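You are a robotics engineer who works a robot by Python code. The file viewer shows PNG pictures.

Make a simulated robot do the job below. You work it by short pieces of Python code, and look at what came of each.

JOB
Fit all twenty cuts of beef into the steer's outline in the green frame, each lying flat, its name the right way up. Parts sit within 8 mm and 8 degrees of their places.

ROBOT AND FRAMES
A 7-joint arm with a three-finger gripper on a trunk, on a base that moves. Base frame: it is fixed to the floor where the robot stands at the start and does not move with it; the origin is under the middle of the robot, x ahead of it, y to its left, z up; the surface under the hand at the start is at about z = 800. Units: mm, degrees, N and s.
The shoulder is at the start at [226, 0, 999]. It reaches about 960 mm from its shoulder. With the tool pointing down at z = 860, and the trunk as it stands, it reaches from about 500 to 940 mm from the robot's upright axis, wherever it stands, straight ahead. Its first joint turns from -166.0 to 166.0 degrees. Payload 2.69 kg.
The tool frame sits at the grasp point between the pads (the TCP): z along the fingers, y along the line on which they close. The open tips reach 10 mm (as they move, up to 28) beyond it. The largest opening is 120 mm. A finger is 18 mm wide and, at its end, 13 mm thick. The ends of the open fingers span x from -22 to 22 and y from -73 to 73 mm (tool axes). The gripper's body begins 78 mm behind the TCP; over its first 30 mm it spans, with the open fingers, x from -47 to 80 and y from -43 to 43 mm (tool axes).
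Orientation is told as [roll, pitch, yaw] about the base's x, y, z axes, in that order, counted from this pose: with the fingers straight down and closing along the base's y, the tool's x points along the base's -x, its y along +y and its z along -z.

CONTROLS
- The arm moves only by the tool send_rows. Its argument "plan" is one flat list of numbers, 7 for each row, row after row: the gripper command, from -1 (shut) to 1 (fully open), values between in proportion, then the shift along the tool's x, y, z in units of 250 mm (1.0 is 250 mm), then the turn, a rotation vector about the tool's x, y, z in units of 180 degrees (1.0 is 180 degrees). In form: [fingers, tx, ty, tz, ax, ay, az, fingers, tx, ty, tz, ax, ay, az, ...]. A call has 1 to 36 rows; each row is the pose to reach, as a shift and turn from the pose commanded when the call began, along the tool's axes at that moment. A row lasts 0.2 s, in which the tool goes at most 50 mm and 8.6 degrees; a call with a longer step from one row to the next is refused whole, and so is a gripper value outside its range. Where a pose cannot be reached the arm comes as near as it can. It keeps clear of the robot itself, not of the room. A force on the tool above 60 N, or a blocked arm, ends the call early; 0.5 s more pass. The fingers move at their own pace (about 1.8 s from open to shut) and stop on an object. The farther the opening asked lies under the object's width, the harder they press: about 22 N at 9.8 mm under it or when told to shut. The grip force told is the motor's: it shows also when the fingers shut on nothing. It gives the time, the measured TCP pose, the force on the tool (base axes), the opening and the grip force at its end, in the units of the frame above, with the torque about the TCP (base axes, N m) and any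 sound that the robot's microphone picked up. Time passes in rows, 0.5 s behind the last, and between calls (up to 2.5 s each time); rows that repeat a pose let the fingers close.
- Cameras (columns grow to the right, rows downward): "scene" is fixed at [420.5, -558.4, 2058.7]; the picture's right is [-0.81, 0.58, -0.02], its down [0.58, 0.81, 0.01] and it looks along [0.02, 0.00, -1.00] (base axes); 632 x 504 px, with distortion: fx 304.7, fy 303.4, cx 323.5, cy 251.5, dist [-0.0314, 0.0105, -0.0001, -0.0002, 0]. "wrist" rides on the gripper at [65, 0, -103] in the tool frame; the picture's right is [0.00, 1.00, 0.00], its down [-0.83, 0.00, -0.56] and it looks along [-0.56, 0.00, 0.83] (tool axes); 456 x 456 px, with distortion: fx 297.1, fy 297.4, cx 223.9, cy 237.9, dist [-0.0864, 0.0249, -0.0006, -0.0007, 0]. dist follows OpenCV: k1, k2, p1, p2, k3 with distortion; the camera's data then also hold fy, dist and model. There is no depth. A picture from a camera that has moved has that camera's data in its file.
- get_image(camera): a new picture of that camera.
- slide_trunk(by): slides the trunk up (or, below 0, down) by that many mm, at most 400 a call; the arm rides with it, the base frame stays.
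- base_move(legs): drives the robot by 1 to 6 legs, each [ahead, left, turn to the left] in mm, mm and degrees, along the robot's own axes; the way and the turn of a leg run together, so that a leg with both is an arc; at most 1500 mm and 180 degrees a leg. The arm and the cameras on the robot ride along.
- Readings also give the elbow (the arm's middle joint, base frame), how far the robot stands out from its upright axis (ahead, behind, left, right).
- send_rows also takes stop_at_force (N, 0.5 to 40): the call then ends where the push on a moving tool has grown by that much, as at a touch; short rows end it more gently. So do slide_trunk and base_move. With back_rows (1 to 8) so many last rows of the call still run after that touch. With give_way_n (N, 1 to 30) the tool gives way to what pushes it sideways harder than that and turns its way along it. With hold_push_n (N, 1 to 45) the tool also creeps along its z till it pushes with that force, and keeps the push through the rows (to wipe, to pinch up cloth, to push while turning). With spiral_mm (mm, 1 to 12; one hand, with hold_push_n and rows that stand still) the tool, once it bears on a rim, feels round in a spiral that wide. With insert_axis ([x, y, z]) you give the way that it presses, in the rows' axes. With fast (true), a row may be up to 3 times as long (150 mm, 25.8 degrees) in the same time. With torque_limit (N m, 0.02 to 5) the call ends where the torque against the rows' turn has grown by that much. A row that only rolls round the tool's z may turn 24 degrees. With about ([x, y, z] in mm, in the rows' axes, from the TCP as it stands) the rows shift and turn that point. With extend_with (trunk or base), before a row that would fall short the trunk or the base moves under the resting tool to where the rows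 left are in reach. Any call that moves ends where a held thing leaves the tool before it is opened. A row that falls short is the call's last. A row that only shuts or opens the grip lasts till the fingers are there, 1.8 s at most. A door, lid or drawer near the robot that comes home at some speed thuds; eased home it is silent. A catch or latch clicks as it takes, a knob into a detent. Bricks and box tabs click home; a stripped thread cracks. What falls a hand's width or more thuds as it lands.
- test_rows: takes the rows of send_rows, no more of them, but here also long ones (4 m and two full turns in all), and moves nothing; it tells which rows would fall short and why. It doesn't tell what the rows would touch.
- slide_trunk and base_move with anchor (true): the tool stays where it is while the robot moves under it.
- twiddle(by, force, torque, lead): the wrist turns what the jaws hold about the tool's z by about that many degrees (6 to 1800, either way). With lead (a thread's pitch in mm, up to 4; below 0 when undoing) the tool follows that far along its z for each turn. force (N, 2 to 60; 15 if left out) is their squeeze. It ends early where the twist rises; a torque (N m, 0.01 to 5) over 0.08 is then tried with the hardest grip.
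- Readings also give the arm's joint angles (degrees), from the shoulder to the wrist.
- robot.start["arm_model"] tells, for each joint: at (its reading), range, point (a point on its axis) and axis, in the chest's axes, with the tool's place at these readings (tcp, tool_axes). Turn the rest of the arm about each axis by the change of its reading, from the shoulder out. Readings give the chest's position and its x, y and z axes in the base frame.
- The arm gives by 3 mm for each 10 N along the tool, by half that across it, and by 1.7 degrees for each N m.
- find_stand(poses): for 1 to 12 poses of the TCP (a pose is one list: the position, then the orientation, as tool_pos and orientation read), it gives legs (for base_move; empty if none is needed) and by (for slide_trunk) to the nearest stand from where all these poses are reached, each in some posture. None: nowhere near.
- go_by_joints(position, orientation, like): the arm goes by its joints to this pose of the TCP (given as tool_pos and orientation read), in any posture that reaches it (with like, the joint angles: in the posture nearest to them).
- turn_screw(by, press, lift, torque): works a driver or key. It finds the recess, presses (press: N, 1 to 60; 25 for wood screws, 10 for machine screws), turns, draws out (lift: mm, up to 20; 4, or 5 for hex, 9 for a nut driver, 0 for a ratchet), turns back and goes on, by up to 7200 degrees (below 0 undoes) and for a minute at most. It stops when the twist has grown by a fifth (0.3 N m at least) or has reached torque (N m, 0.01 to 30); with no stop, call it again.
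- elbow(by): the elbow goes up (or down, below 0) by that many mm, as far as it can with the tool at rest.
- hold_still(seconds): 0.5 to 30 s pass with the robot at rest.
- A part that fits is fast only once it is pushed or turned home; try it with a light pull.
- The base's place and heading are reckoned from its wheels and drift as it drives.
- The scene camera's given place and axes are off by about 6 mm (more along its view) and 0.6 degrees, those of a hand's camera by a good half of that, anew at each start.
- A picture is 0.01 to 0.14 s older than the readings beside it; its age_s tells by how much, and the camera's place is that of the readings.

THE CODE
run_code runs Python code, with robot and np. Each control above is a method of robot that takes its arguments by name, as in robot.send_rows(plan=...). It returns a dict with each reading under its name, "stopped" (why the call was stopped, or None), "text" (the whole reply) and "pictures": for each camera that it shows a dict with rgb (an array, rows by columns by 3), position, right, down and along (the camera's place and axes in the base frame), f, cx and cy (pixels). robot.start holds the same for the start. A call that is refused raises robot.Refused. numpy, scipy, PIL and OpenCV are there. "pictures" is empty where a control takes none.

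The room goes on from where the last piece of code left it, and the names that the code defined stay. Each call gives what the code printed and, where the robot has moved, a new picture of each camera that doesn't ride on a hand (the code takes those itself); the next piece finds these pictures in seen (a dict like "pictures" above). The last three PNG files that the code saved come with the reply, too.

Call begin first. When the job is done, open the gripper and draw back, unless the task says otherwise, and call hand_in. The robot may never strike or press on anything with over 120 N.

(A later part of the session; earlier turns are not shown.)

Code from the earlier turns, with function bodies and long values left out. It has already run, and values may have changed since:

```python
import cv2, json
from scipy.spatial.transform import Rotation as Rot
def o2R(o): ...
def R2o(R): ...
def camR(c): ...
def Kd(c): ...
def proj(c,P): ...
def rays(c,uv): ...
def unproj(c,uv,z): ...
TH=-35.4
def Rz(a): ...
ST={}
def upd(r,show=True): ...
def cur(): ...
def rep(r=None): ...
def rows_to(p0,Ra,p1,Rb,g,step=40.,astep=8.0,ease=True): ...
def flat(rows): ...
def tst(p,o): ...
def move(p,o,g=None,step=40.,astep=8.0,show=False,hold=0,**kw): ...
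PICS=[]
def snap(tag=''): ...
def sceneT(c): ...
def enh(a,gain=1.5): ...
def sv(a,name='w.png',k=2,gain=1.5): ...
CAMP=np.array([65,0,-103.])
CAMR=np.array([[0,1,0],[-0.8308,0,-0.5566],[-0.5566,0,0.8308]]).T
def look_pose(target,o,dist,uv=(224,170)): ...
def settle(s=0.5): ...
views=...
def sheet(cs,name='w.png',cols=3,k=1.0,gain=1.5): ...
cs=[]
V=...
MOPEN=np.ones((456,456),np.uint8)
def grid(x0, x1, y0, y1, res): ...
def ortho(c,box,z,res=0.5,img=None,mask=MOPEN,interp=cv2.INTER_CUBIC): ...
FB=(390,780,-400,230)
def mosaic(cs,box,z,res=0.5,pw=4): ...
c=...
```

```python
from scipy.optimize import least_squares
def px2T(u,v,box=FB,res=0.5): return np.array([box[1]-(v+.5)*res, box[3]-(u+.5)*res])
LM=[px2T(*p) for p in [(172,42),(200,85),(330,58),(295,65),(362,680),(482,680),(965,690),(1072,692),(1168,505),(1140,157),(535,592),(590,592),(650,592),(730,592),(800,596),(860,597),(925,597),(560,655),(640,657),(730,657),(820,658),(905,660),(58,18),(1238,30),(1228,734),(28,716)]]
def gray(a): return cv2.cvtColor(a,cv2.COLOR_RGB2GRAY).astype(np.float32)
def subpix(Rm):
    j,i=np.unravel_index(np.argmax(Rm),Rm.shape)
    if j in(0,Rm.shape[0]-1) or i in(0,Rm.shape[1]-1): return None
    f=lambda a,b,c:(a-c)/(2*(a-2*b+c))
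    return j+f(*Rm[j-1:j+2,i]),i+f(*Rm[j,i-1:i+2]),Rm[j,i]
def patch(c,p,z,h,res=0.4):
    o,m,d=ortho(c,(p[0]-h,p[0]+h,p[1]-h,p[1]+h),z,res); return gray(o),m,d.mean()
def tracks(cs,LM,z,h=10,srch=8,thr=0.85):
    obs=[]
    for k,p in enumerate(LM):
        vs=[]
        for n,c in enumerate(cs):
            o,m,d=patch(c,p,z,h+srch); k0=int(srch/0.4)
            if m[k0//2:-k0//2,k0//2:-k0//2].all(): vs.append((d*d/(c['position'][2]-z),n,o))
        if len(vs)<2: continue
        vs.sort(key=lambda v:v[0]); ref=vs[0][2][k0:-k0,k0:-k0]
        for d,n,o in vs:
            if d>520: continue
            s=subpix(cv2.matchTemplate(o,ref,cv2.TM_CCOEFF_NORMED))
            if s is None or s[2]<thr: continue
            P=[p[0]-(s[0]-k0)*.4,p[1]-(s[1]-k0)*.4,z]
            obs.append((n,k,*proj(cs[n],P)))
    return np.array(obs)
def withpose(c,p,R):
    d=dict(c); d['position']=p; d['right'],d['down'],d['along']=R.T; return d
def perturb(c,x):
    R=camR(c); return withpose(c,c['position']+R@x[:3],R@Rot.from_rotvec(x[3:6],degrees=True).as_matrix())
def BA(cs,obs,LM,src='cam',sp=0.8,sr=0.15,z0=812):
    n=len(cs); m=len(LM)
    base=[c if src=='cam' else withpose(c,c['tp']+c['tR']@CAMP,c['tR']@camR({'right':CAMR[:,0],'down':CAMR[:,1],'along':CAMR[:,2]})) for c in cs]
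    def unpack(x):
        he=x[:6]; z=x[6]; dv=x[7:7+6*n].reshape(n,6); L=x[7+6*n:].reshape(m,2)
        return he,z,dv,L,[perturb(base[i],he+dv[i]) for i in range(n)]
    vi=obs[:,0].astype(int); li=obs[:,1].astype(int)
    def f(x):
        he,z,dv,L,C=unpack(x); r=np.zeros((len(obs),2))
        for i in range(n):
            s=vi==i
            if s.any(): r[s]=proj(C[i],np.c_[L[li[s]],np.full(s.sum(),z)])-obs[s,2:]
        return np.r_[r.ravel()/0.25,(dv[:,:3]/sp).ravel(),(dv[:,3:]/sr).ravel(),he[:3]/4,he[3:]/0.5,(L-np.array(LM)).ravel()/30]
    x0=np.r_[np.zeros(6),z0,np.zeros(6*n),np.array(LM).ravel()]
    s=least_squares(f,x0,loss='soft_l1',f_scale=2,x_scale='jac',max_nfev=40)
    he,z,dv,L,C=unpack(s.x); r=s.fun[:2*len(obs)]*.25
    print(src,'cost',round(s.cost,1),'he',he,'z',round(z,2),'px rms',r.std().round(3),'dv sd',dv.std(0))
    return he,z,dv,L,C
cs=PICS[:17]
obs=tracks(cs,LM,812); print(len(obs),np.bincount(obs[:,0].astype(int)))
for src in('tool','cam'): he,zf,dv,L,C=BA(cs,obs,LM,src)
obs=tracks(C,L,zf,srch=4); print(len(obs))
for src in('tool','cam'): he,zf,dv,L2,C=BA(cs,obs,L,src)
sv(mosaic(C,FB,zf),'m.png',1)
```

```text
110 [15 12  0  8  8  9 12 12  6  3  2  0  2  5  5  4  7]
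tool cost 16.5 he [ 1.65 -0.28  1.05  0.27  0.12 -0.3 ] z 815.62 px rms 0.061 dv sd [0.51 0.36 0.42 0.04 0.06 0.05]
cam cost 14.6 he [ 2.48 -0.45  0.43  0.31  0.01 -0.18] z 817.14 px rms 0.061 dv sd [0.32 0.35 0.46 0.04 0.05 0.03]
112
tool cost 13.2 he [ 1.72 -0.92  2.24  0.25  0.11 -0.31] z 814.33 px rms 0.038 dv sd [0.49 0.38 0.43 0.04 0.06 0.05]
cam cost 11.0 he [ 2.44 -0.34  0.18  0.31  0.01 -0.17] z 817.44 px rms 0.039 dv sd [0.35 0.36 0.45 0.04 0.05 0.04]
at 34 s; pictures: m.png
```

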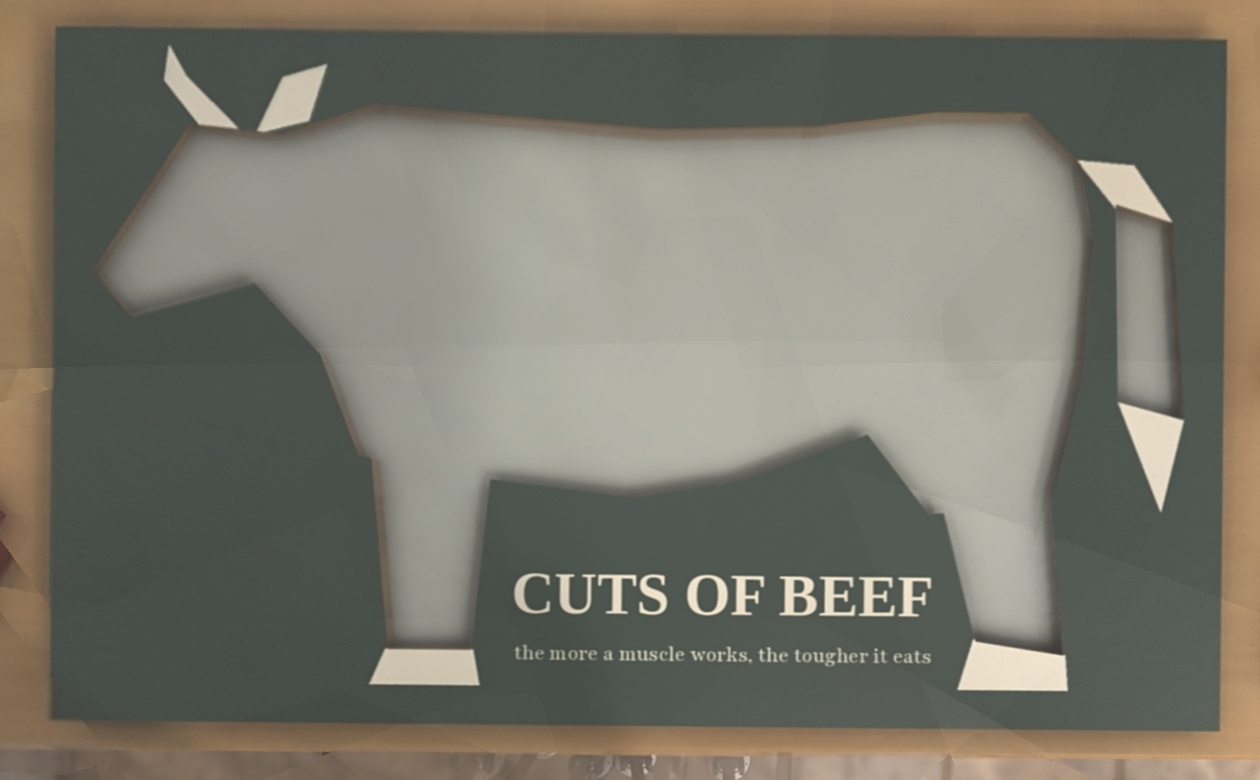

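```python
FC=C; HE=he.copy(); ZF=zf; LMF=L2.copy()
sT=sceneT(robot.start['pictures']['scene'])
raw={'flank':(198,140),'hshank':(357,183),'rib':(461,168),'rump':(585,175),'shoulder':(224,235),'fshank':(353,295),'skirt':(465,302),'brisket':(588,320),'plate':(190,350),'bround':(220,475),'tender':(187,612),'sirloin':(220,722),'strip':(190,855),'tround':(222,972),'neck':(220,1092),'tritip':(345,1040),'sribs':(318,1170),'cheek':(495,1145),'chuck':(550,1027),'tail':(598,1152)}
z2=lambda p:((p[0]+.5)/4+230-.5,(p[1]+.5)/4+110-.5)
fc=unproj(sT,[z2(p) for p in[(305,956),(305,384),(647,384),(645,956)]],816)[:,:2]
print(fc,'\n',LMF[-4:])
Aff,_=cv2.estimateAffinePartial2D(fc.astype(np.float32),LMF[-4:].astype(np.float32),method=cv2.LMEDS); print(Aff)
POS={k:Aff@np.r_[unproj(sT,[z2(v)],811)[0,:2],1] for k,v in raw.items()}
for k,v in POS.items(): print(k,v)
```

```text
[[ 759.81  204.21]
 [ 757.53 -384.87]
 [ 409.56 -383.36]
 [ 411.05  203.94]] 
 [[ 766.28  202.03]
 [ 759.98 -382.8 ]
 [ 414.71 -380.21]
 [ 421.75  215.75]]
[[ 1.    0.01  7.12]
 [-0.01  1.   10.53]]
flank [ 867.02 -637.52]
hshank [ 704.4 -589.7]
rib [ 597.82 -603.14]
rump [ 471.33 -593.77]
shoulder [ 841.62 -538.86]
fshank [ 710.18 -474.54]
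skirt [ 595.79 -465.35]
brisket [ 470.53 -444.87]
plate [ 878.32 -421.04]
bround [ 849.39 -291.78]
tender [ 885.67 -151.02]
sirloin [853.54 -36.84]
strip [887.01 101.08]
tround [856.1  223.75]
neck [860.54 350.26]
tritip [729.88 296.14]
sribs [760.04 433.52]
cheek [576.13 408.33]
chuck [518.08 284.51]
tail [469.64 416.86]
at 34 s; pictures: none, as the robot has not moved
```

```python
POS={k:np.array([v[0]-3,v[1]-6]) for k,v in POS.items()}
def over_pose(xy,yaw,pitch=15,h=190):
    R=o2R([0,pitch,yaw]); return np.array([xy[0],xy[1],811+h])-R@CAMP,[0,pitch,yaw]
def yaw_now():
    y=R2o(cur()[1])[2]; b=ST['robot x, y, heading'][2]-TH
    # unwrap by joint 7
    ref=104-ST['joint angles'][6]+b
    return y+360*np.round((ref-y)/360)
def goto(p,o,g=None,**kw):
    # turn the long way round if need be (o[2] is unwrapped)
    y0=yaw_now(); p0,Ra=cur()
    if abs(o[2]-y0)>150:
        o0=R2o(Ra); move((p0+np.array(p))/2,[0,(o0[1]+o[1])/2,(y0+o[2])/2],g,**kw)
    return move(p,o,g,**kw)
move([620,-100,950],[0,10,90]); move([720,-100,930],[0,12,170],show=True)
for k in['tender','sirloin','strip','tround','neck','bround','plate','tritip','sribs']:
    for yaw in(180,150,210):
        p,o=over_pose(POS[k],yaw); print(k,yaw,tst(p,o)['text'][:150])
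```

```text
err 2.8 0.7 t 39.1 T [717.73 -98.3  929.7 ] ori [ -0.3  11.5 169.6] F [-0.2, -0.6, 0.0] w 119.9 0.2 q [-46.2, 108.9, 79.4, 107.5, 78.1, 87.2, -53.8] stop None
tender 180 every row is in reach
tender 150 every row is in reach
tender 210 every row is in reach
sirloin 180 every row is in reach
sirloin 150 every row is in reach
sirloin 210 every row is in reach
strip 180 every row is in reach
strip 150 every row is in reach
strip 210 every row is in reach
tround 180 every row is in reach
tround 150 every row is in reach
tround 210 every row is in reach
neck 180 every row is in reach
neck 150 every row is in reach
neck 210 every row is in reach
bround 180 every row is in reach
bround 150 every row is in reach
bround 210 every row is in reach
plate 180 every row is in reach
plate 150 every row is in reach
plate 210 would fall short: row 5 (row 5: the arm is stretched; short by 25.0 mm and 3.0 degrees; no clear posture reaches the last pose from here; it does with
tritip 180 every row is in reach
tritip 150 every row is in reach
tritip 210 every row is in reach
sribs 180 every row is in reach
sribs 150 every row is in reach
sribs 210 every row is in reach
at 39 s; pictures: scene
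```

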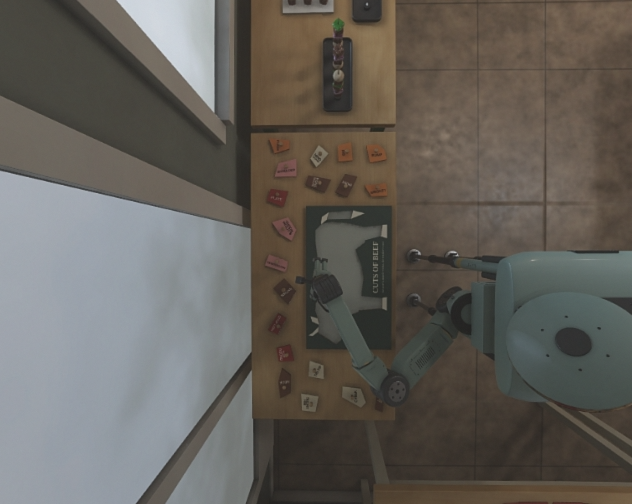

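```python
OV={}
def overview(k,yaw):
    p,o=over_pose(POS[k],yaw); tx=tst(p,o)['text']
    if 'every row' not in tx: print(k,tx); return None
    goto(p,o); settle(); c=snap('ov_'+k); OV.setdefault(k,[]).append(c); print(k,end=' '); rep(); return c
cs=[overview(k,y) for k,y in[('plate',160),('bround',170),('tender',180),('sirloin',180),('strip',180),('tround',180)]]
sheet([c for c in cs if c])
```

```text
err 3.3 0.4 t 41.5 T [ 843.78 -413.08  886.3 ] ori [ -0.1  15.2 160.3] F [0.3, 0.4, 0.3] w 119.9 0.1 q [11.9, 101.9, 94.1, 45.0, 88.0, 83.6, -37.8] stop None
plate t 42.0 T [ 843.85 -413.52  886.3 ] ori [ -0.1  15.3 160.2] F [-0.2, 0.5, 0.2] w 119.9 0.1 q [11.8, 101.9, 94.1, 45.2, 88.1, 83.5, -37.9] stop None
err 3.8 0.5 t 43.4 T [ 808.44 -294.29  885.6 ] ori [  0.4  14.9 169.8] F [0.4, -1.3, -0.1] w 119.9 0.1 q [-12.1, 105.5, 91.8, 78.0, 86.7, 82.9, -56.6] stop None
bround t 43.9 T [ 808.38 -294.21  885.6 ] ori [  0.4  14.8 169.8] F [0.1, 0.3, 0.2] w 119.9 0.2 q [-12.0, 105.5, 91.8, 77.9, 86.6, 83.0, -56.6] stop None
tender t 45.7 T [ 845.52 -156.06  884.2 ] ori [  -0.1   15.4 -179.9] F [0.3, 0.3, -0.3] w 119.9 0.1 q [-26.7, 106.0, 91.7, 81.9, 86.6, 82.1, -56.3] stop None
sirloin t 47.2 T [815.76 -43.24 885.1 ] ori [ -0.2  14.8 180. ] F [-1.1, -0.1, -0.4] w 119.9 0.0 q [-43.8, 105.5, 88.1, 93.7, 86.1, 81.6, -51.6] stop None
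strip t 48.9 T [847.07  94.82 883.2 ] ori [   0.    14.8 -179.9] F [0.5, 0.9, 1.2] w 119.9 0.1 q [-53.5, 103.0, 87.9, 84.8, 85.2, 80.7, -32.8] stop None
tround t 50.6 T [816.27 216.71 883.6 ] ori [  0.1  14.9 180. ] F [-0.1, -0.3, -0.4] w 119.9 0.0 q [-65.3, 101.6, 86.5, 83.5, 83.8, 80.6, -19.6] stop None
at 51 s; pictures: scene, w.png
```

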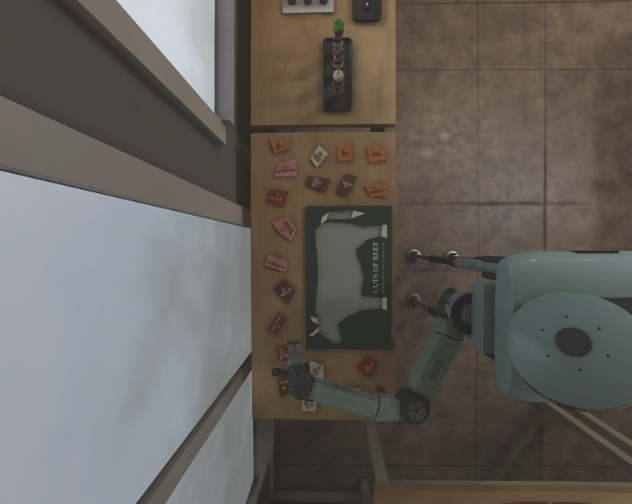

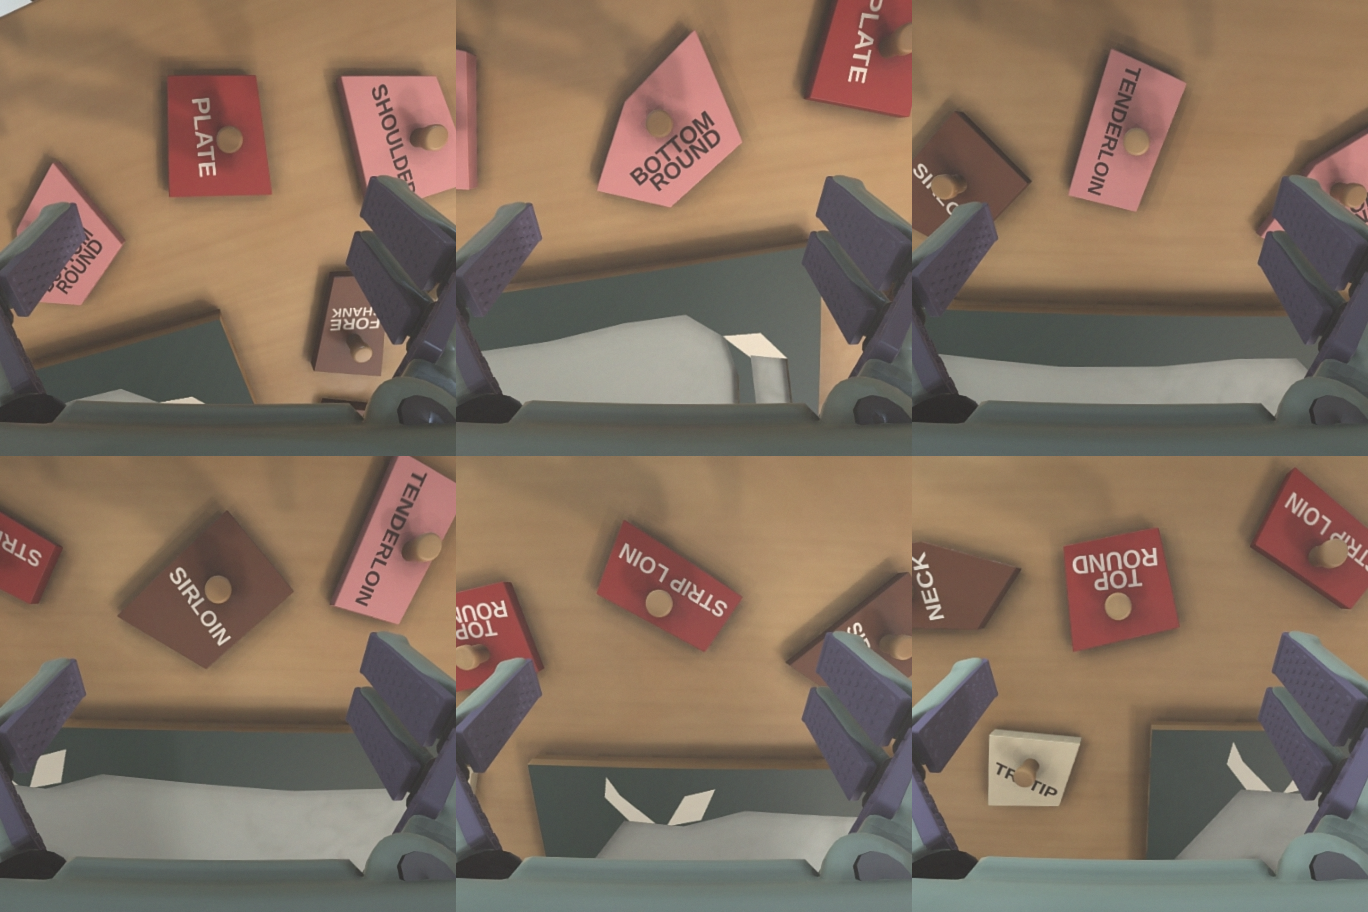

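```python
cs=[overview(k,y) for k,y in[('neck',190),('sribs',200),('tritip',190),('cheek',200),('chuck',180),('tail',180)]]
sheet([c for c in cs if c])
```

```text
err 5.1 0.3 t 51.8 T [825.8  339.67 887.5 ] ori [   0.2   15.2 -170.1] F [0.2, -0.4, -0.4] w 119.9 0.1 q [-65.5, 100.7, 87.8, 66.0, 83.9, 81.5, -11.4] stop None
neck t 52.3 T [825.86 339.59 887.6 ] ori [   0.    15.2 -170.2] F [0.1, -0.7, 0.4] w 119.9 0.0 q [-65.5, 100.8, 87.9, 66.2, 84.0, 81.4, -11.6] stop None
err 4.0 0.1 t 53.6 T [723.74 414.23 880.8 ] ori [   0.    15.  -160.1] F [0.0, 0.4, 0.6] w 119.9 0.0 q [-82.3, 101.2, 87.3, 78.8, 84.1, 80.5, -17.7] stop None
sribs t 54.1 T [723.74 414.23 880.8 ] ori [   0.    14.9 -160.1] F [0.0, 0.1, -0.1] w 119.9 0.0 q [-82.2, 101.2, 87.3, 78.7, 84.1, 80.6, -17.6] stop None
err 3.0 0.3 t 55.4 T [688.99 283.78 886.6 ] ori [  -0.2   15.1 -169.9] F [-0.3, -0.6, 0.4] w 119.9 0.0 q [-87.8, 102.8, 83.2, 103.8, 83.2, 80.1, -28.1] stop None
tritip t 55.9 T [689.05 283.34 886.8 ] ori [   0.    15.  -169.8] F [0.0, -0.5, 0.5] w 119.9 0.0 q [-87.8, 102.7, 83.2, 103.6, 83.0, 80.2, -28.0] stop None
cheek t 57.7 T [540.36 390.89 887.3 ] ori [   0.3   14.8 -160. ] F [-0.6, -0.8, 0.7] w 119.9 0.0 q [-112.6, 100.7, 80.0, 110.9, 81.3, 81.3, -20.4] stop None
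chuck t 59.9 T [478.24 277.54 881.7 ] ori [  -0.2   15.2 -179.7] F [0.2, 0.1, 0.5] w 119.9 0.1 q [-119.4, 87.9, 66.9, 131.8, 79.8, 93.8, -14.2] stop None
err 3.2 0.4 t 61.6 T [431.3  413.85 885.4 ] ori [  0.   15.4 179.8] F [-0.2, 0.6, 0.0] w 119.9 0.1 q [-119.2, 75.4, 58.9, 112.9, 89.4, 109.0, 9.8] stop None
tail t 62.1 T [431.33 413.63 885.5 ] ori [ -0.1  15.3 179.7] F [0.0, 0.3, 0.3] w 119.9 0.1 q [-119.3, 75.5, 58.9, 113.1, 89.6, 108.9, 9.6] stop None
at 62 s; pictures: scene, w.png
```

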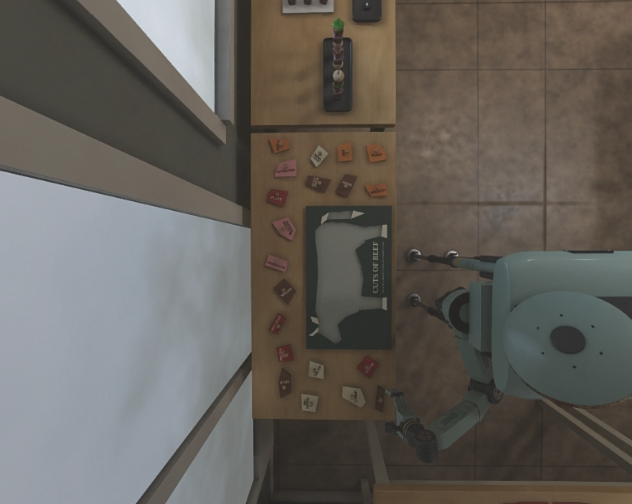

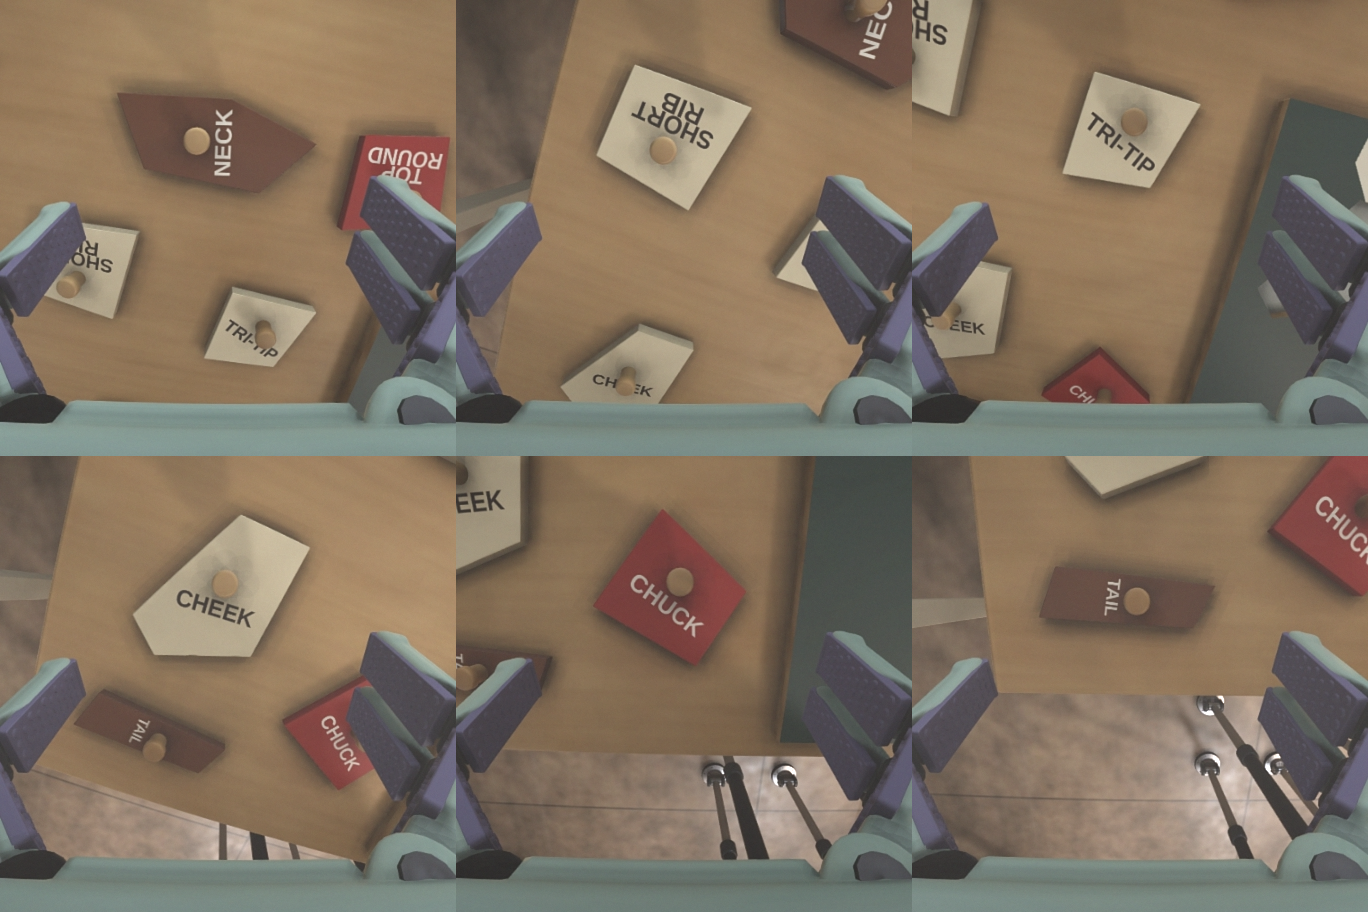

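```python
goto([600,250,930],[0,10,170]); goto([680,-100,930],[0,10,140]); goto([620,-380,920],[0,15,120],show=True)
cs=[overview(k,y) for k,y in[('brisket',100),('rump',110),('rib',120),('skirt',120),('fshank',130),('hshank',130),('shoulder',140),('flank',135)]]
sheet([c for c in cs if c])
```

```text
err 3.3 0.6 t 63.7 T [599.47 247.64 927.7 ] ori [ -0.2   9.4 170. ] F [-0.1, -0.2, 0.6] w 119.9 0.0 q [-95.0, 97.5, 69.6, 113.9, 76.6, 96.0, -12.3] stop None
err 4.1 0.6 t 66.1 T [681.38 -99.11 933.8 ] ori [  0.1  10.6 140.1] F [-0.5, 0.4, 0.0] w 119.9 0.0 q [-50.2, 105.9, 74.3, 112.3, 73.7, 88.4, -26.0] stop None
err 3.3 0.4 t 68.2 T [ 618.86 -381.42  917.3 ] ori [ -0.2  14.7 119.7] F [0.2, 0.5, -0.2] w 119.9 0.1 q [-11.3, 107.6, 82.5, 101.2, 79.1, 81.2, -32.1] stop None
err 3.2 0.4 t 69.8 T [ 462.02 -412.77  886.5 ] ori [  0.1  15.4 100.2] F [0.0, 0.4, 0.8] w 119.9 0.0 q [-4.6, 106.9, 81.8, 117.8, 80.1, 76.5, -36.0] stop None
brisket t 70.3 T [ 462.28 -412.95  886.6 ] ori [  0.2  15.4 100.3] F [0.3, 0.3, 1.0] w 119.9 0.0 q [-4.6, 106.9, 81.8, 117.8, 80.1, 76.5, -35.9] stop None
rump t 72.1 T [ 453.49 -566.66  883.7 ] ori [  0.   14.7 109.6] F [-0.5, 0.4, 0.0] w 119.9 0.0 q [21.6, 107.2, 90.5, 89.2, 82.5, 78.6, -41.7] stop None
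err 4.1 0.2 t 73.4 T [ 578.14 -577.2   888.5 ] ori [  0.2  15.  120. ] F [-0.6, 0.4, 0.9] w 119.9 0.0 q [21.7, 105.4, 92.8, 71.1, 82.7, 79.9, -33.8] stop None
rib t 73.9 T [ 578.23 -577.14  888.6 ] ori [  0.   15.1 120.1] F [0.4, -0.6, 0.3] w 119.9 0.0 q [21.7, 105.5, 92.8, 71.4, 82.8, 79.7, -34.0] stop None
err 3.7 0.4 t 75.1 T [ 574.13 -441.91  881.5 ] ori [  0.1  15.4 120.2] F [-0.2, 1.1, 0.3] w 119.9 0.0 q [-2.0, 108.0, 88.2, 101.1, 82.0, 76.5, -40.9] stop None
skirt t 75.6 T [ 573.83 -442.01  881.6 ] ori [  0.1  15.1 120.1] F [0.1, 0.1, -0.8] w 119.9 0.0 q [-1.8, 108.0, 88.3, 100.8, 81.8, 76.7, -40.7] stop None
err 3.6 0.5 t 76.6 T [ 684.18 -449.34  884.1 ] ori [ -0.3  14.9 130.3] F [-0.1, 0.7, 0.9] w 119.9 0.2 q [1.9, 106.3, 91.7, 81.3, 82.1, 78.5, -34.5] stop None
fshank t 77.1 T [ 683.95 -449.01  884.2 ] ori [ -0.2  15.1 130.3] F [-0.1, -0.8, 0.2] w 119.9 0.0 q [1.8, 106.4, 91.7, 81.7, 82.3, 78.4, -34.8] stop None
hshank t 78.6 T [ 679.46 -569.24  885.1 ] ori [  0.3  15.  129.9] F [-0.1, 0.0, -0.3] w 119.9 0.1 q [24.2, 103.5, 94.9, 53.2, 83.1, 80.9, -27.9] stop None
shoulder would fall short: row 2 (row 2: the arm is stretched; short by 16.0 mm and 1.0 degrees; no clear posture reaches the last pose from here; it does with the base 100.0 mm ahead and 0.0 to the left; it does with the tool turned by [-15.0, -4.0, 0.0] degrees about the base axes; with extend_with the robot looks for a place from which the rows are in reach)
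flank would fall short: row 2, 3 (row 2: the arm is stretched; short by 53.0 mm and 2.0 degrees; no clear posture reaches the last pose from here; it does with the base 141.0 mm ahead and -141.0 to the left; with extend_with the robot looks for a place from which the rows are in reach)
at 79 s; pictures: scene, w.png
```

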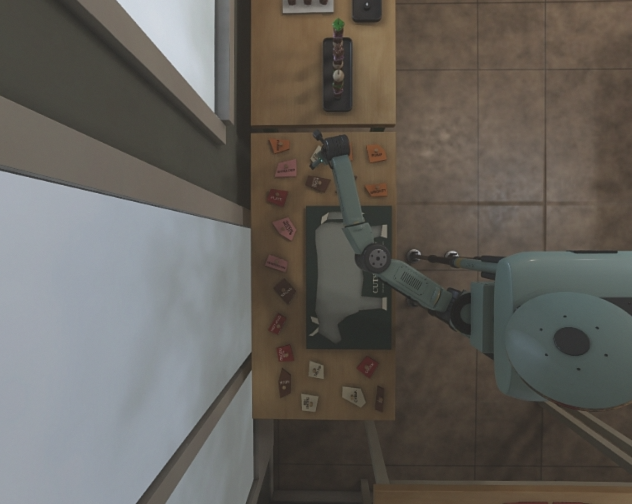

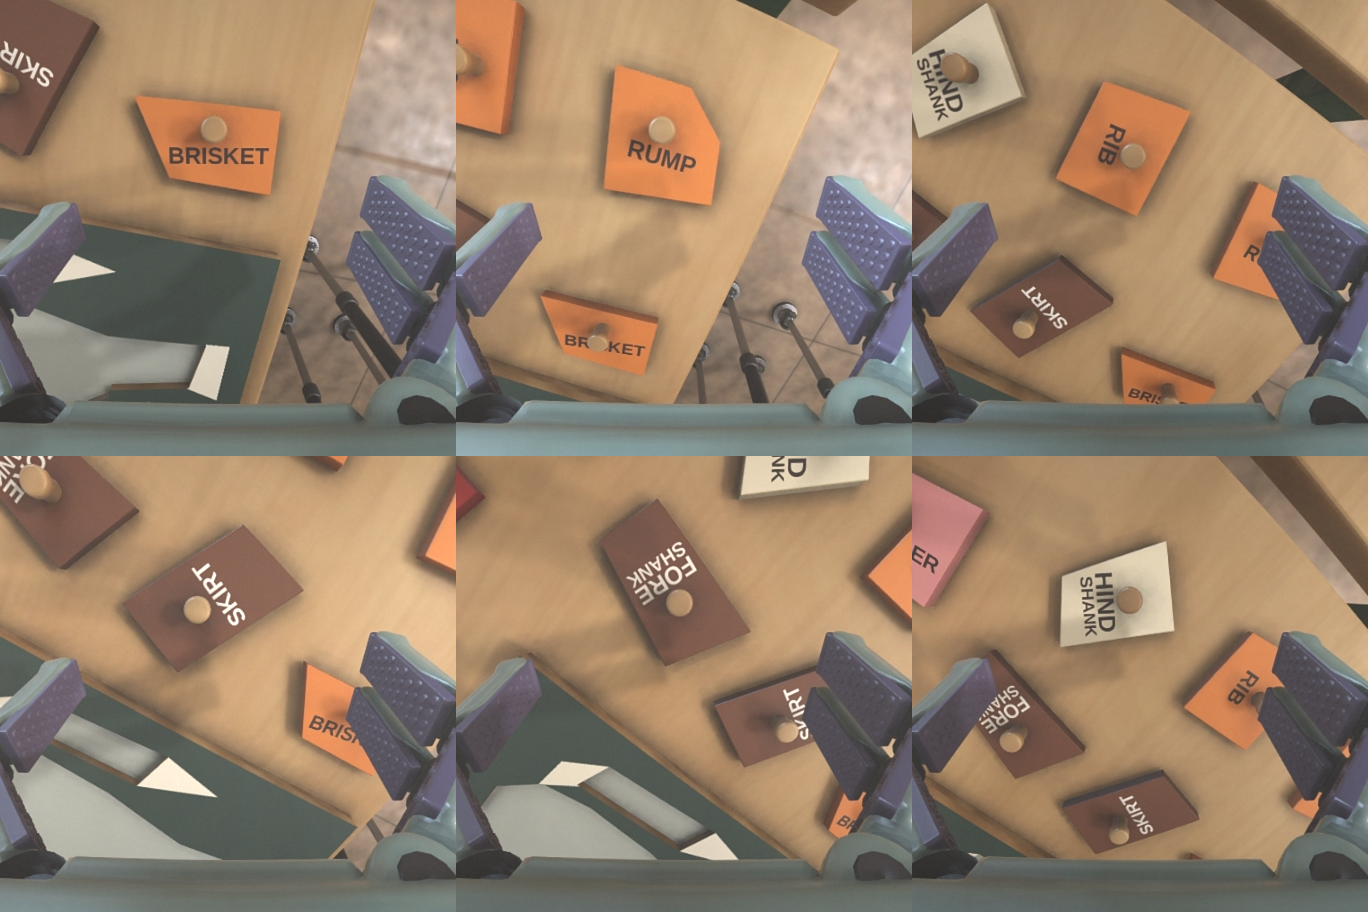

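```python
cs=[]
for k,xy,yaw in[('shoulder',POS['shoulder']+[-5,5],140),('flank',POS['flank']+[-45,45],135)]:
    p,o=over_pose(xy,yaw,pitch=36,h=200); tx=tst(p,o)['text']; print(p,tx[:120])
    if 'every row' in tx:
        goto(p,o); settle(); c=snap('ov_'+k); OV.setdefault(k,[]).append(c); rep(); cs.append(c)
if cs: sheet(cs,cols=2,k=1.5)
```

```text
[ 839.71 -544.98  889.47] every row is in reach
t 80.5 T [ 839.31 -546.79  890.7 ] ori [ -0.2  36.1 140. ] F [0.2, 0.5, 0.6] w 119.9 0.0 q [17.8, 100.9, 97.3, 47.8, 94.2, 60.0, -29.8] stop None
[ 824.65 -604.15  889.47] every row is in reach
t 81.9 T [ 824.61 -604.47  888.2 ] ori [  0.1  35.8 134.8] F [-0.6, -0.2, 0.9] w 119.9 0.0 q [31.2, 98.1, 95.0, 27.2, 91.1, 60.2, -15.7] stop None
at 82 s; pictures: scene, w.png
```

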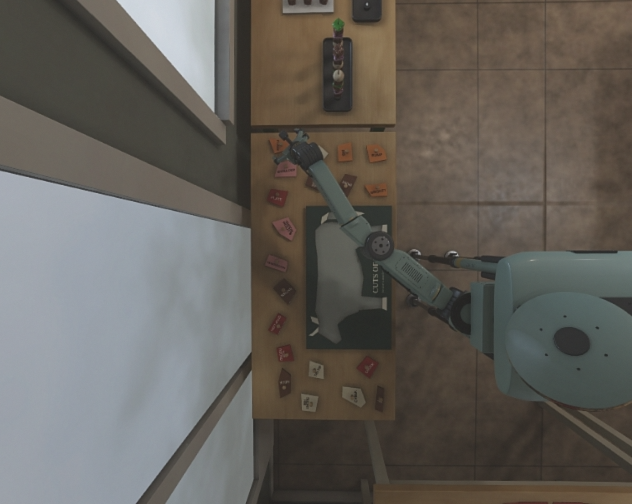

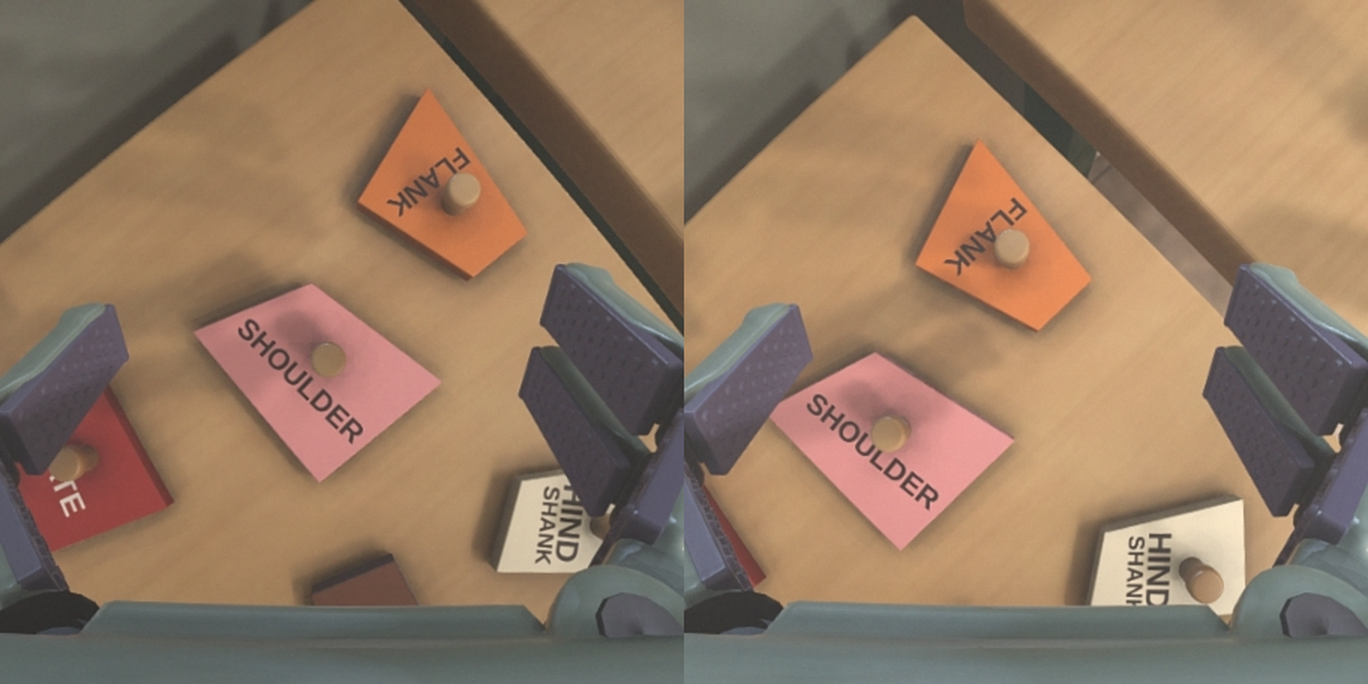

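```python
goto([680,-350,950],[0,10,110])
CAMRo=camR({'right':CAMR[:,0],'down':CAMR[:,1],'along':CAMR[:,2]})
offp=np.mean([c['tR'].T@(c['position']-c['tp']) for c in PICS],0)
offR=Rot.from_matrix([c['tR'].T@camR(c) for c in PICS]).mean().as_matrix()
print(offp,np.std([c['tR'].T@(c['position']-c['tp']) for c in PICS],0),Rot.from_matrix(CAMRo.T@offR).as_rotvec(degrees=True))
def avgcam(c):
    p=(c['position']+c['tp']+c['tR']@offp)/2; R=Rot.from_matrix([camR(c),c['tR']@offR]).mean().as_matrix()
    return withpose(c,p,R)
cs=[avgcam(c) for c in PICS]
cs0=[perturb(c,HE) for c in cs]
LMa=LMF.copy(); LMa[-1]=px2T(51,719); LMa[-2]=px2T(1219,731)
obs=tracks(cs0,LMa,ZF,srch=5); print(len(obs),np.bincount(obs[:,0].astype(int)))
use=sorted(set(obs[:,0].astype(int))); mp={u:i for i,u in enumerate(use)}
o2=obs.copy(); o2[:,0]=[mp[int(u)] for u in obs[:,0]]
he,zf,dv,L,C=BA([cs[u] for u in use],o2,LMa,'cam',sp=0.5,sr=0.08,z0=816)
```

```text
[  64.8    -0.35 -103.15] [0.89 1.09 0.8 ] [ 0.02  0.14 -0.23]
122 [15 12  1  8  8 11 10 13  6  2  1  0  2  4  4  4  7  1  1  0  0  4  3  0  0  0  0  0  0  3  0  0  1  1]
cam cost 22.1 he [ 2.25 -0.74  1.51  0.3   0.02 -0.15] z 815.39 px rms 0.063 dv sd [0.33 0.28 0.27 0.02 0.03 0.02]
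at 84 s; pictures: scene
```

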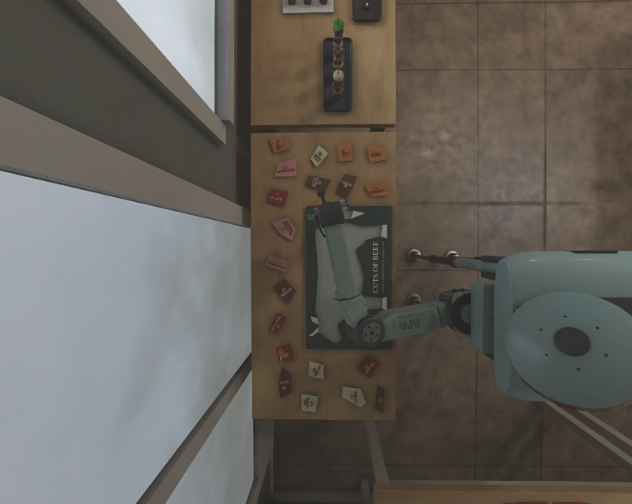

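```python
HE=he.copy(); ZF=zf; LMF=L.copy()
FC=[C[mp[i]] if i in mp else perturb(cs[i],HE) for i in range(len(PICS))]
def cal(c): return perturb(avgcam(c),HE)
from scipy.ndimage import map_coordinates, gaussian_filter, gaussian_filter1d
ZP=809.0
def seg_piece(c,xy,z,h=75,res=0.25):
    box=(xy[0]-h,xy[0]+h,xy[1]-h,xy[1]+h); o,m,_=ortho(c,box,z,res)
    f=cv2.GaussianBlur(o,(0,0),1.5).astype(float)+1; n=o.shape[0]
    ch=np.stack([np.log(f[...,0]/f[...,1]),np.log(f[...,1]/f[...,2]),0.15*np.log(f.sum(-1))],-1)
    yy,xx=np.mgrid[:n,:n]; rr=np.hypot(yy-n/2,xx-n/2)*res
    col=np.median(ch[rr<20],0); tab=np.median(ch[(rr>62)&(rr<74)&m],0)
    b=(np.linalg.norm(ch-col,axis=-1)<np.linalg.norm(ch-tab,axis=-1))&m
    b=cv2.morphologyEx(b.astype(np.uint8),cv2.MORPH_OPEN,np.ones((5,5)))
    nl,lab=cv2.connectedComponents(b); l=np.bincount(lab[(rr<22)&(lab>0)]).argmax()
    cnt=max(cv2.findContours((lab==l).astype(np.uint8),cv2.RETR_EXTERNAL,cv2.CHAIN_APPROX_NONE)[0],key=len)
    ap=cv2.approxPolyDP(cv2.convexHull(cnt),7,True).reshape(-1,2)
    return np.array([px2T(u,v,box,res) for u,v in ap]),o,box
def T2px(P,box,res): P=np.asarray(P); return np.stack([(box[3]-P[...,1])/res-.5,(box[1]-P[...,0])/res-.5],-1)
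def drawpoly(im,P,box,res,col=(0,255,0),th=1,closed=True):
    cv2.polylines(im,[np.round(T2px(P,box,res)*16).astype(np.int32)],closed,col,th,cv2.LINE_AA,4)
POLY0={};ims=[]
for k in POS:
    c=FC[OV[k][0]['i']]; P,o,box=seg_piece(c,POS[k],ZP); POLY0[k]=P; o=enh(o); drawpoly(o,P,box,.25); 
    for i,q in enumerate(T2px(P,box,.25)): cv2.putText(o,str(i),tuple(int(x) for x in q),0,0.9,(0,0,255),2)
    ims.append(o)
sheet(ims,cols=5,k=0.5,gain=1)
```

```text
at 84 s; pictures: w.png
```

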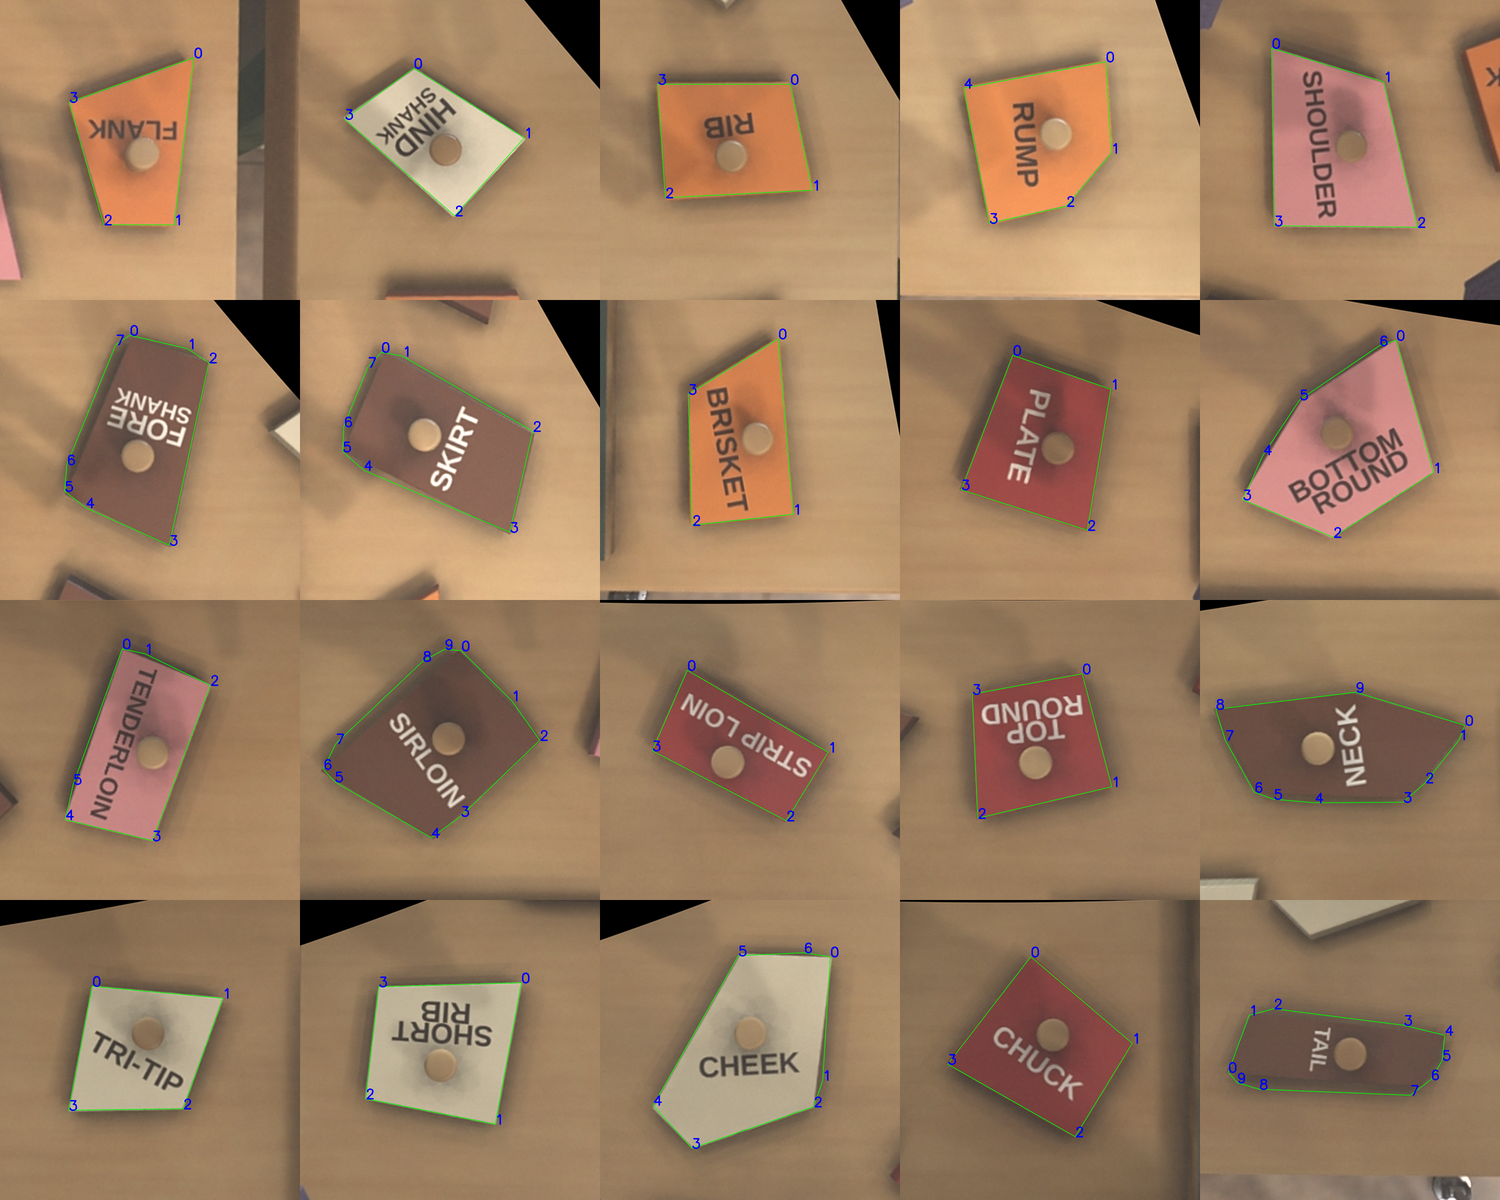

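```python
names=list(POS)
def sheet2T(k,pts):
    n=names.index(k); ox,oy=n%5*300,n//5*300; xy=POS[k]; box=(xy[0]-75,xy[0]+75,xy[1]-75,xy[1]+75)
    return np.array([px2T(u-ox,v-oy,box,.5) for u,v in pts])
POLY0['fshank']=sheet2T('fshank',[(128,339),(208,360),(171,546),(73,497)])
POLY0['skirt']=sheet2T('skirt',[(383,353),(533,432),(511,532),(343,450)])
POLY0['sirloin']=sheet2T('sirloin',[(455,650),(541,738),(433,836),(325,770)])
POLY0['neck']=sheet2T('neck',[(1216,709),(1358,692),(1466,726),(1408,798),(1258,793)])
POLY0['tail']=sheet2T('tail',[(1252,1015),(1447,1036),(1420,1087),(1233,1071)])
POLY0['tender']=POLY0['tender'][[0,2,3,4]]; POLY0['bround']=POLY0['bround'][[0,1,2,3,5]]; POLY0['cheek']=POLY0['cheek'][[0,2,3,4,5]]
def area(P): x,y=np.asarray(P).T; return .5*(x@np.roll(y,-1)-y@np.roll(x,-1))
def centroid(P):
    x,y=np.asarray(P).T; cr=x*np.roll(y,-1)-y*np.roll(x,-1); return np.array([((x+np.roll(x,-1))*cr).sum(),((y+np.roll(y,-1))*cr).sum()])/(3*cr.sum())
def samp(c,P3):
    uv=proj(c,P3).astype(np.float32); sh=uv.shape[:-1]; uv=uv.reshape(-1,sh[-1],2)
    return cv2.remap(c['rgb'].astype(np.float32),uv[...,0],uv[...,1],cv2.INTER_CUBIC).reshape(*sh,3)
def edge_fit(c,a,b,z,w=2.5,trim=3,seg=6):
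    L=np.linalg.norm(b-a); t=(b-a)/L; n=np.array([t[1],-t[0]])
    s=np.arange(trim,L-trim,0.5); d=np.arange(-w-1,w+1.01,0.1)
    P=a+s[:,None,None]*t+d[None,:,None]*n; I=samp(c,np.concatenate([P,np.full(P.shape[:2]+(1,),z)],-1))
    I=np.sqrt(np.maximum(I,0))
    gI=gaussian_filter1d(gaussian_filter1d(I,3,axis=1,order=1),seg/2,axis=0); g=np.linalg.norm(gI,axis=-1)
    g[:,:10]=0; g[:,-10:]=0
    j=g.argmax(1); off=d[j]; wt=g.max(1)
    fit=least_squares(lambda x:(x[0]+x[1]*(s-L/2)-off),[np.median(off),0],loss='cauchy',f_scale=.15).x
    return a+n*(fit[0]-fit[1]*L/2), b+n*(fit[0]+fit[1]*L/2), np.median(np.abs(fit[0]+fit[1]*(s-L/2)-off))
def isect(l1,l2):
    a,b=l1[:2]; c_,d=l2[:2]; t=np.linalg.solve(np.c_[b-a,c_-d],c_-a)[0]; return a+t*(b-a)
def refine(c,P,z,w=2.5):
    ls=[edge_fit(c,P[i],P[(i+1)%len(P)],z,w) for i in range(len(P))]
    return np.array([isect(ls[i-1],ls[i]) for i in range(len(P))]),[l[2] for l in ls]
POLY={};ims=[]
for k in names:
    c=FC[OV[k][0]['i']]; P=POLY0[k]
    if area(P)<0: P=P[::-1]
    P,e=refine(c,P,ZP,2.5); P,e=refine(c,P,ZP,1.2); POLY[k]=P
    xy=POS[k]; box=(xy[0]-75,xy[0]+75,xy[1]-75,xy[1]+75); o=enh(ortho(c,box,ZP,.25)[0]); 
    for q in T2px(P,box,.25): cv2.circle(o,tuple(int(round(x)) for x in q),3,(0,255,0),-1)
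    ims.append(o); print(k,np.array(e),np.linalg.norm(np.roll(P,-1,0)-P,axis=1))
sheet(ims,cols=5,k=0.5,gain=1)
```

```text
flank [0. 0. 0. 0.] [63.96 34.12 85.03 66.73]
hshank [0. 0. 0. 0.] [74.32 53.17 65.75 43.7 ]
rib [0. 0. 0. 0.] [58.7  73.7  55.46 66.83]
rump [0. 0. 0. 0. 0.] [69.94 39.39 36.   45.13 72.96]
shoulder [0. 0. 0. 0.] [72.13 74.87 58.8  89.75]
fshank [0.05 0.   0.22 0.  ] [58.78 98.99 40.5  87.09]
skirt [0.   0.   0.2  0.05] [93.67 52.72 85.03 53.62]
brisket [0. 0. 0. 0.] [66.21 51.72 89.28 53.09]
plate [0. 0. 0. 0.] [67.26 72.   52.44 72.52]
bround [0.03 0.   0.   0.   0.  ] [57.56 49.41 61.12 69.07 56.72]
tender [0. 0. 0. 0.] [45.68 83.26 47.92 90.41]
sirloin [0.  0.1 0.  0.1] [65.84 74.24 61.08 91.97]
strip [0.1 0.  0.1 0.1] [76.29 40.9  82.96 45.26]
tround [0.  0.1 0.1 0.1] [62.42 69.16 59.19 56.82]
neck [0.1 0.1 0.  0.1 0.1] [76.88 46.45 60.35 69.21 46.49]
tritip [0. 0. 0. 0.] [57.24 59.31 66.07 63.87]
sribs [0. 0. 0. 0.] [56.65 66.5  72.24 71.86]
cheek [0. 0. 0. 0. 0.] [88.83 28.88 63.74 75.54 45.73]
chuck [0. 0. 0. 0.] [74.32 55.18 67.38 69.23]
tail [0.1  0.35 0.1  0.  ] [ 99.61  28.94 101.71  32.66]
at 84 s; pictures: w.png
```

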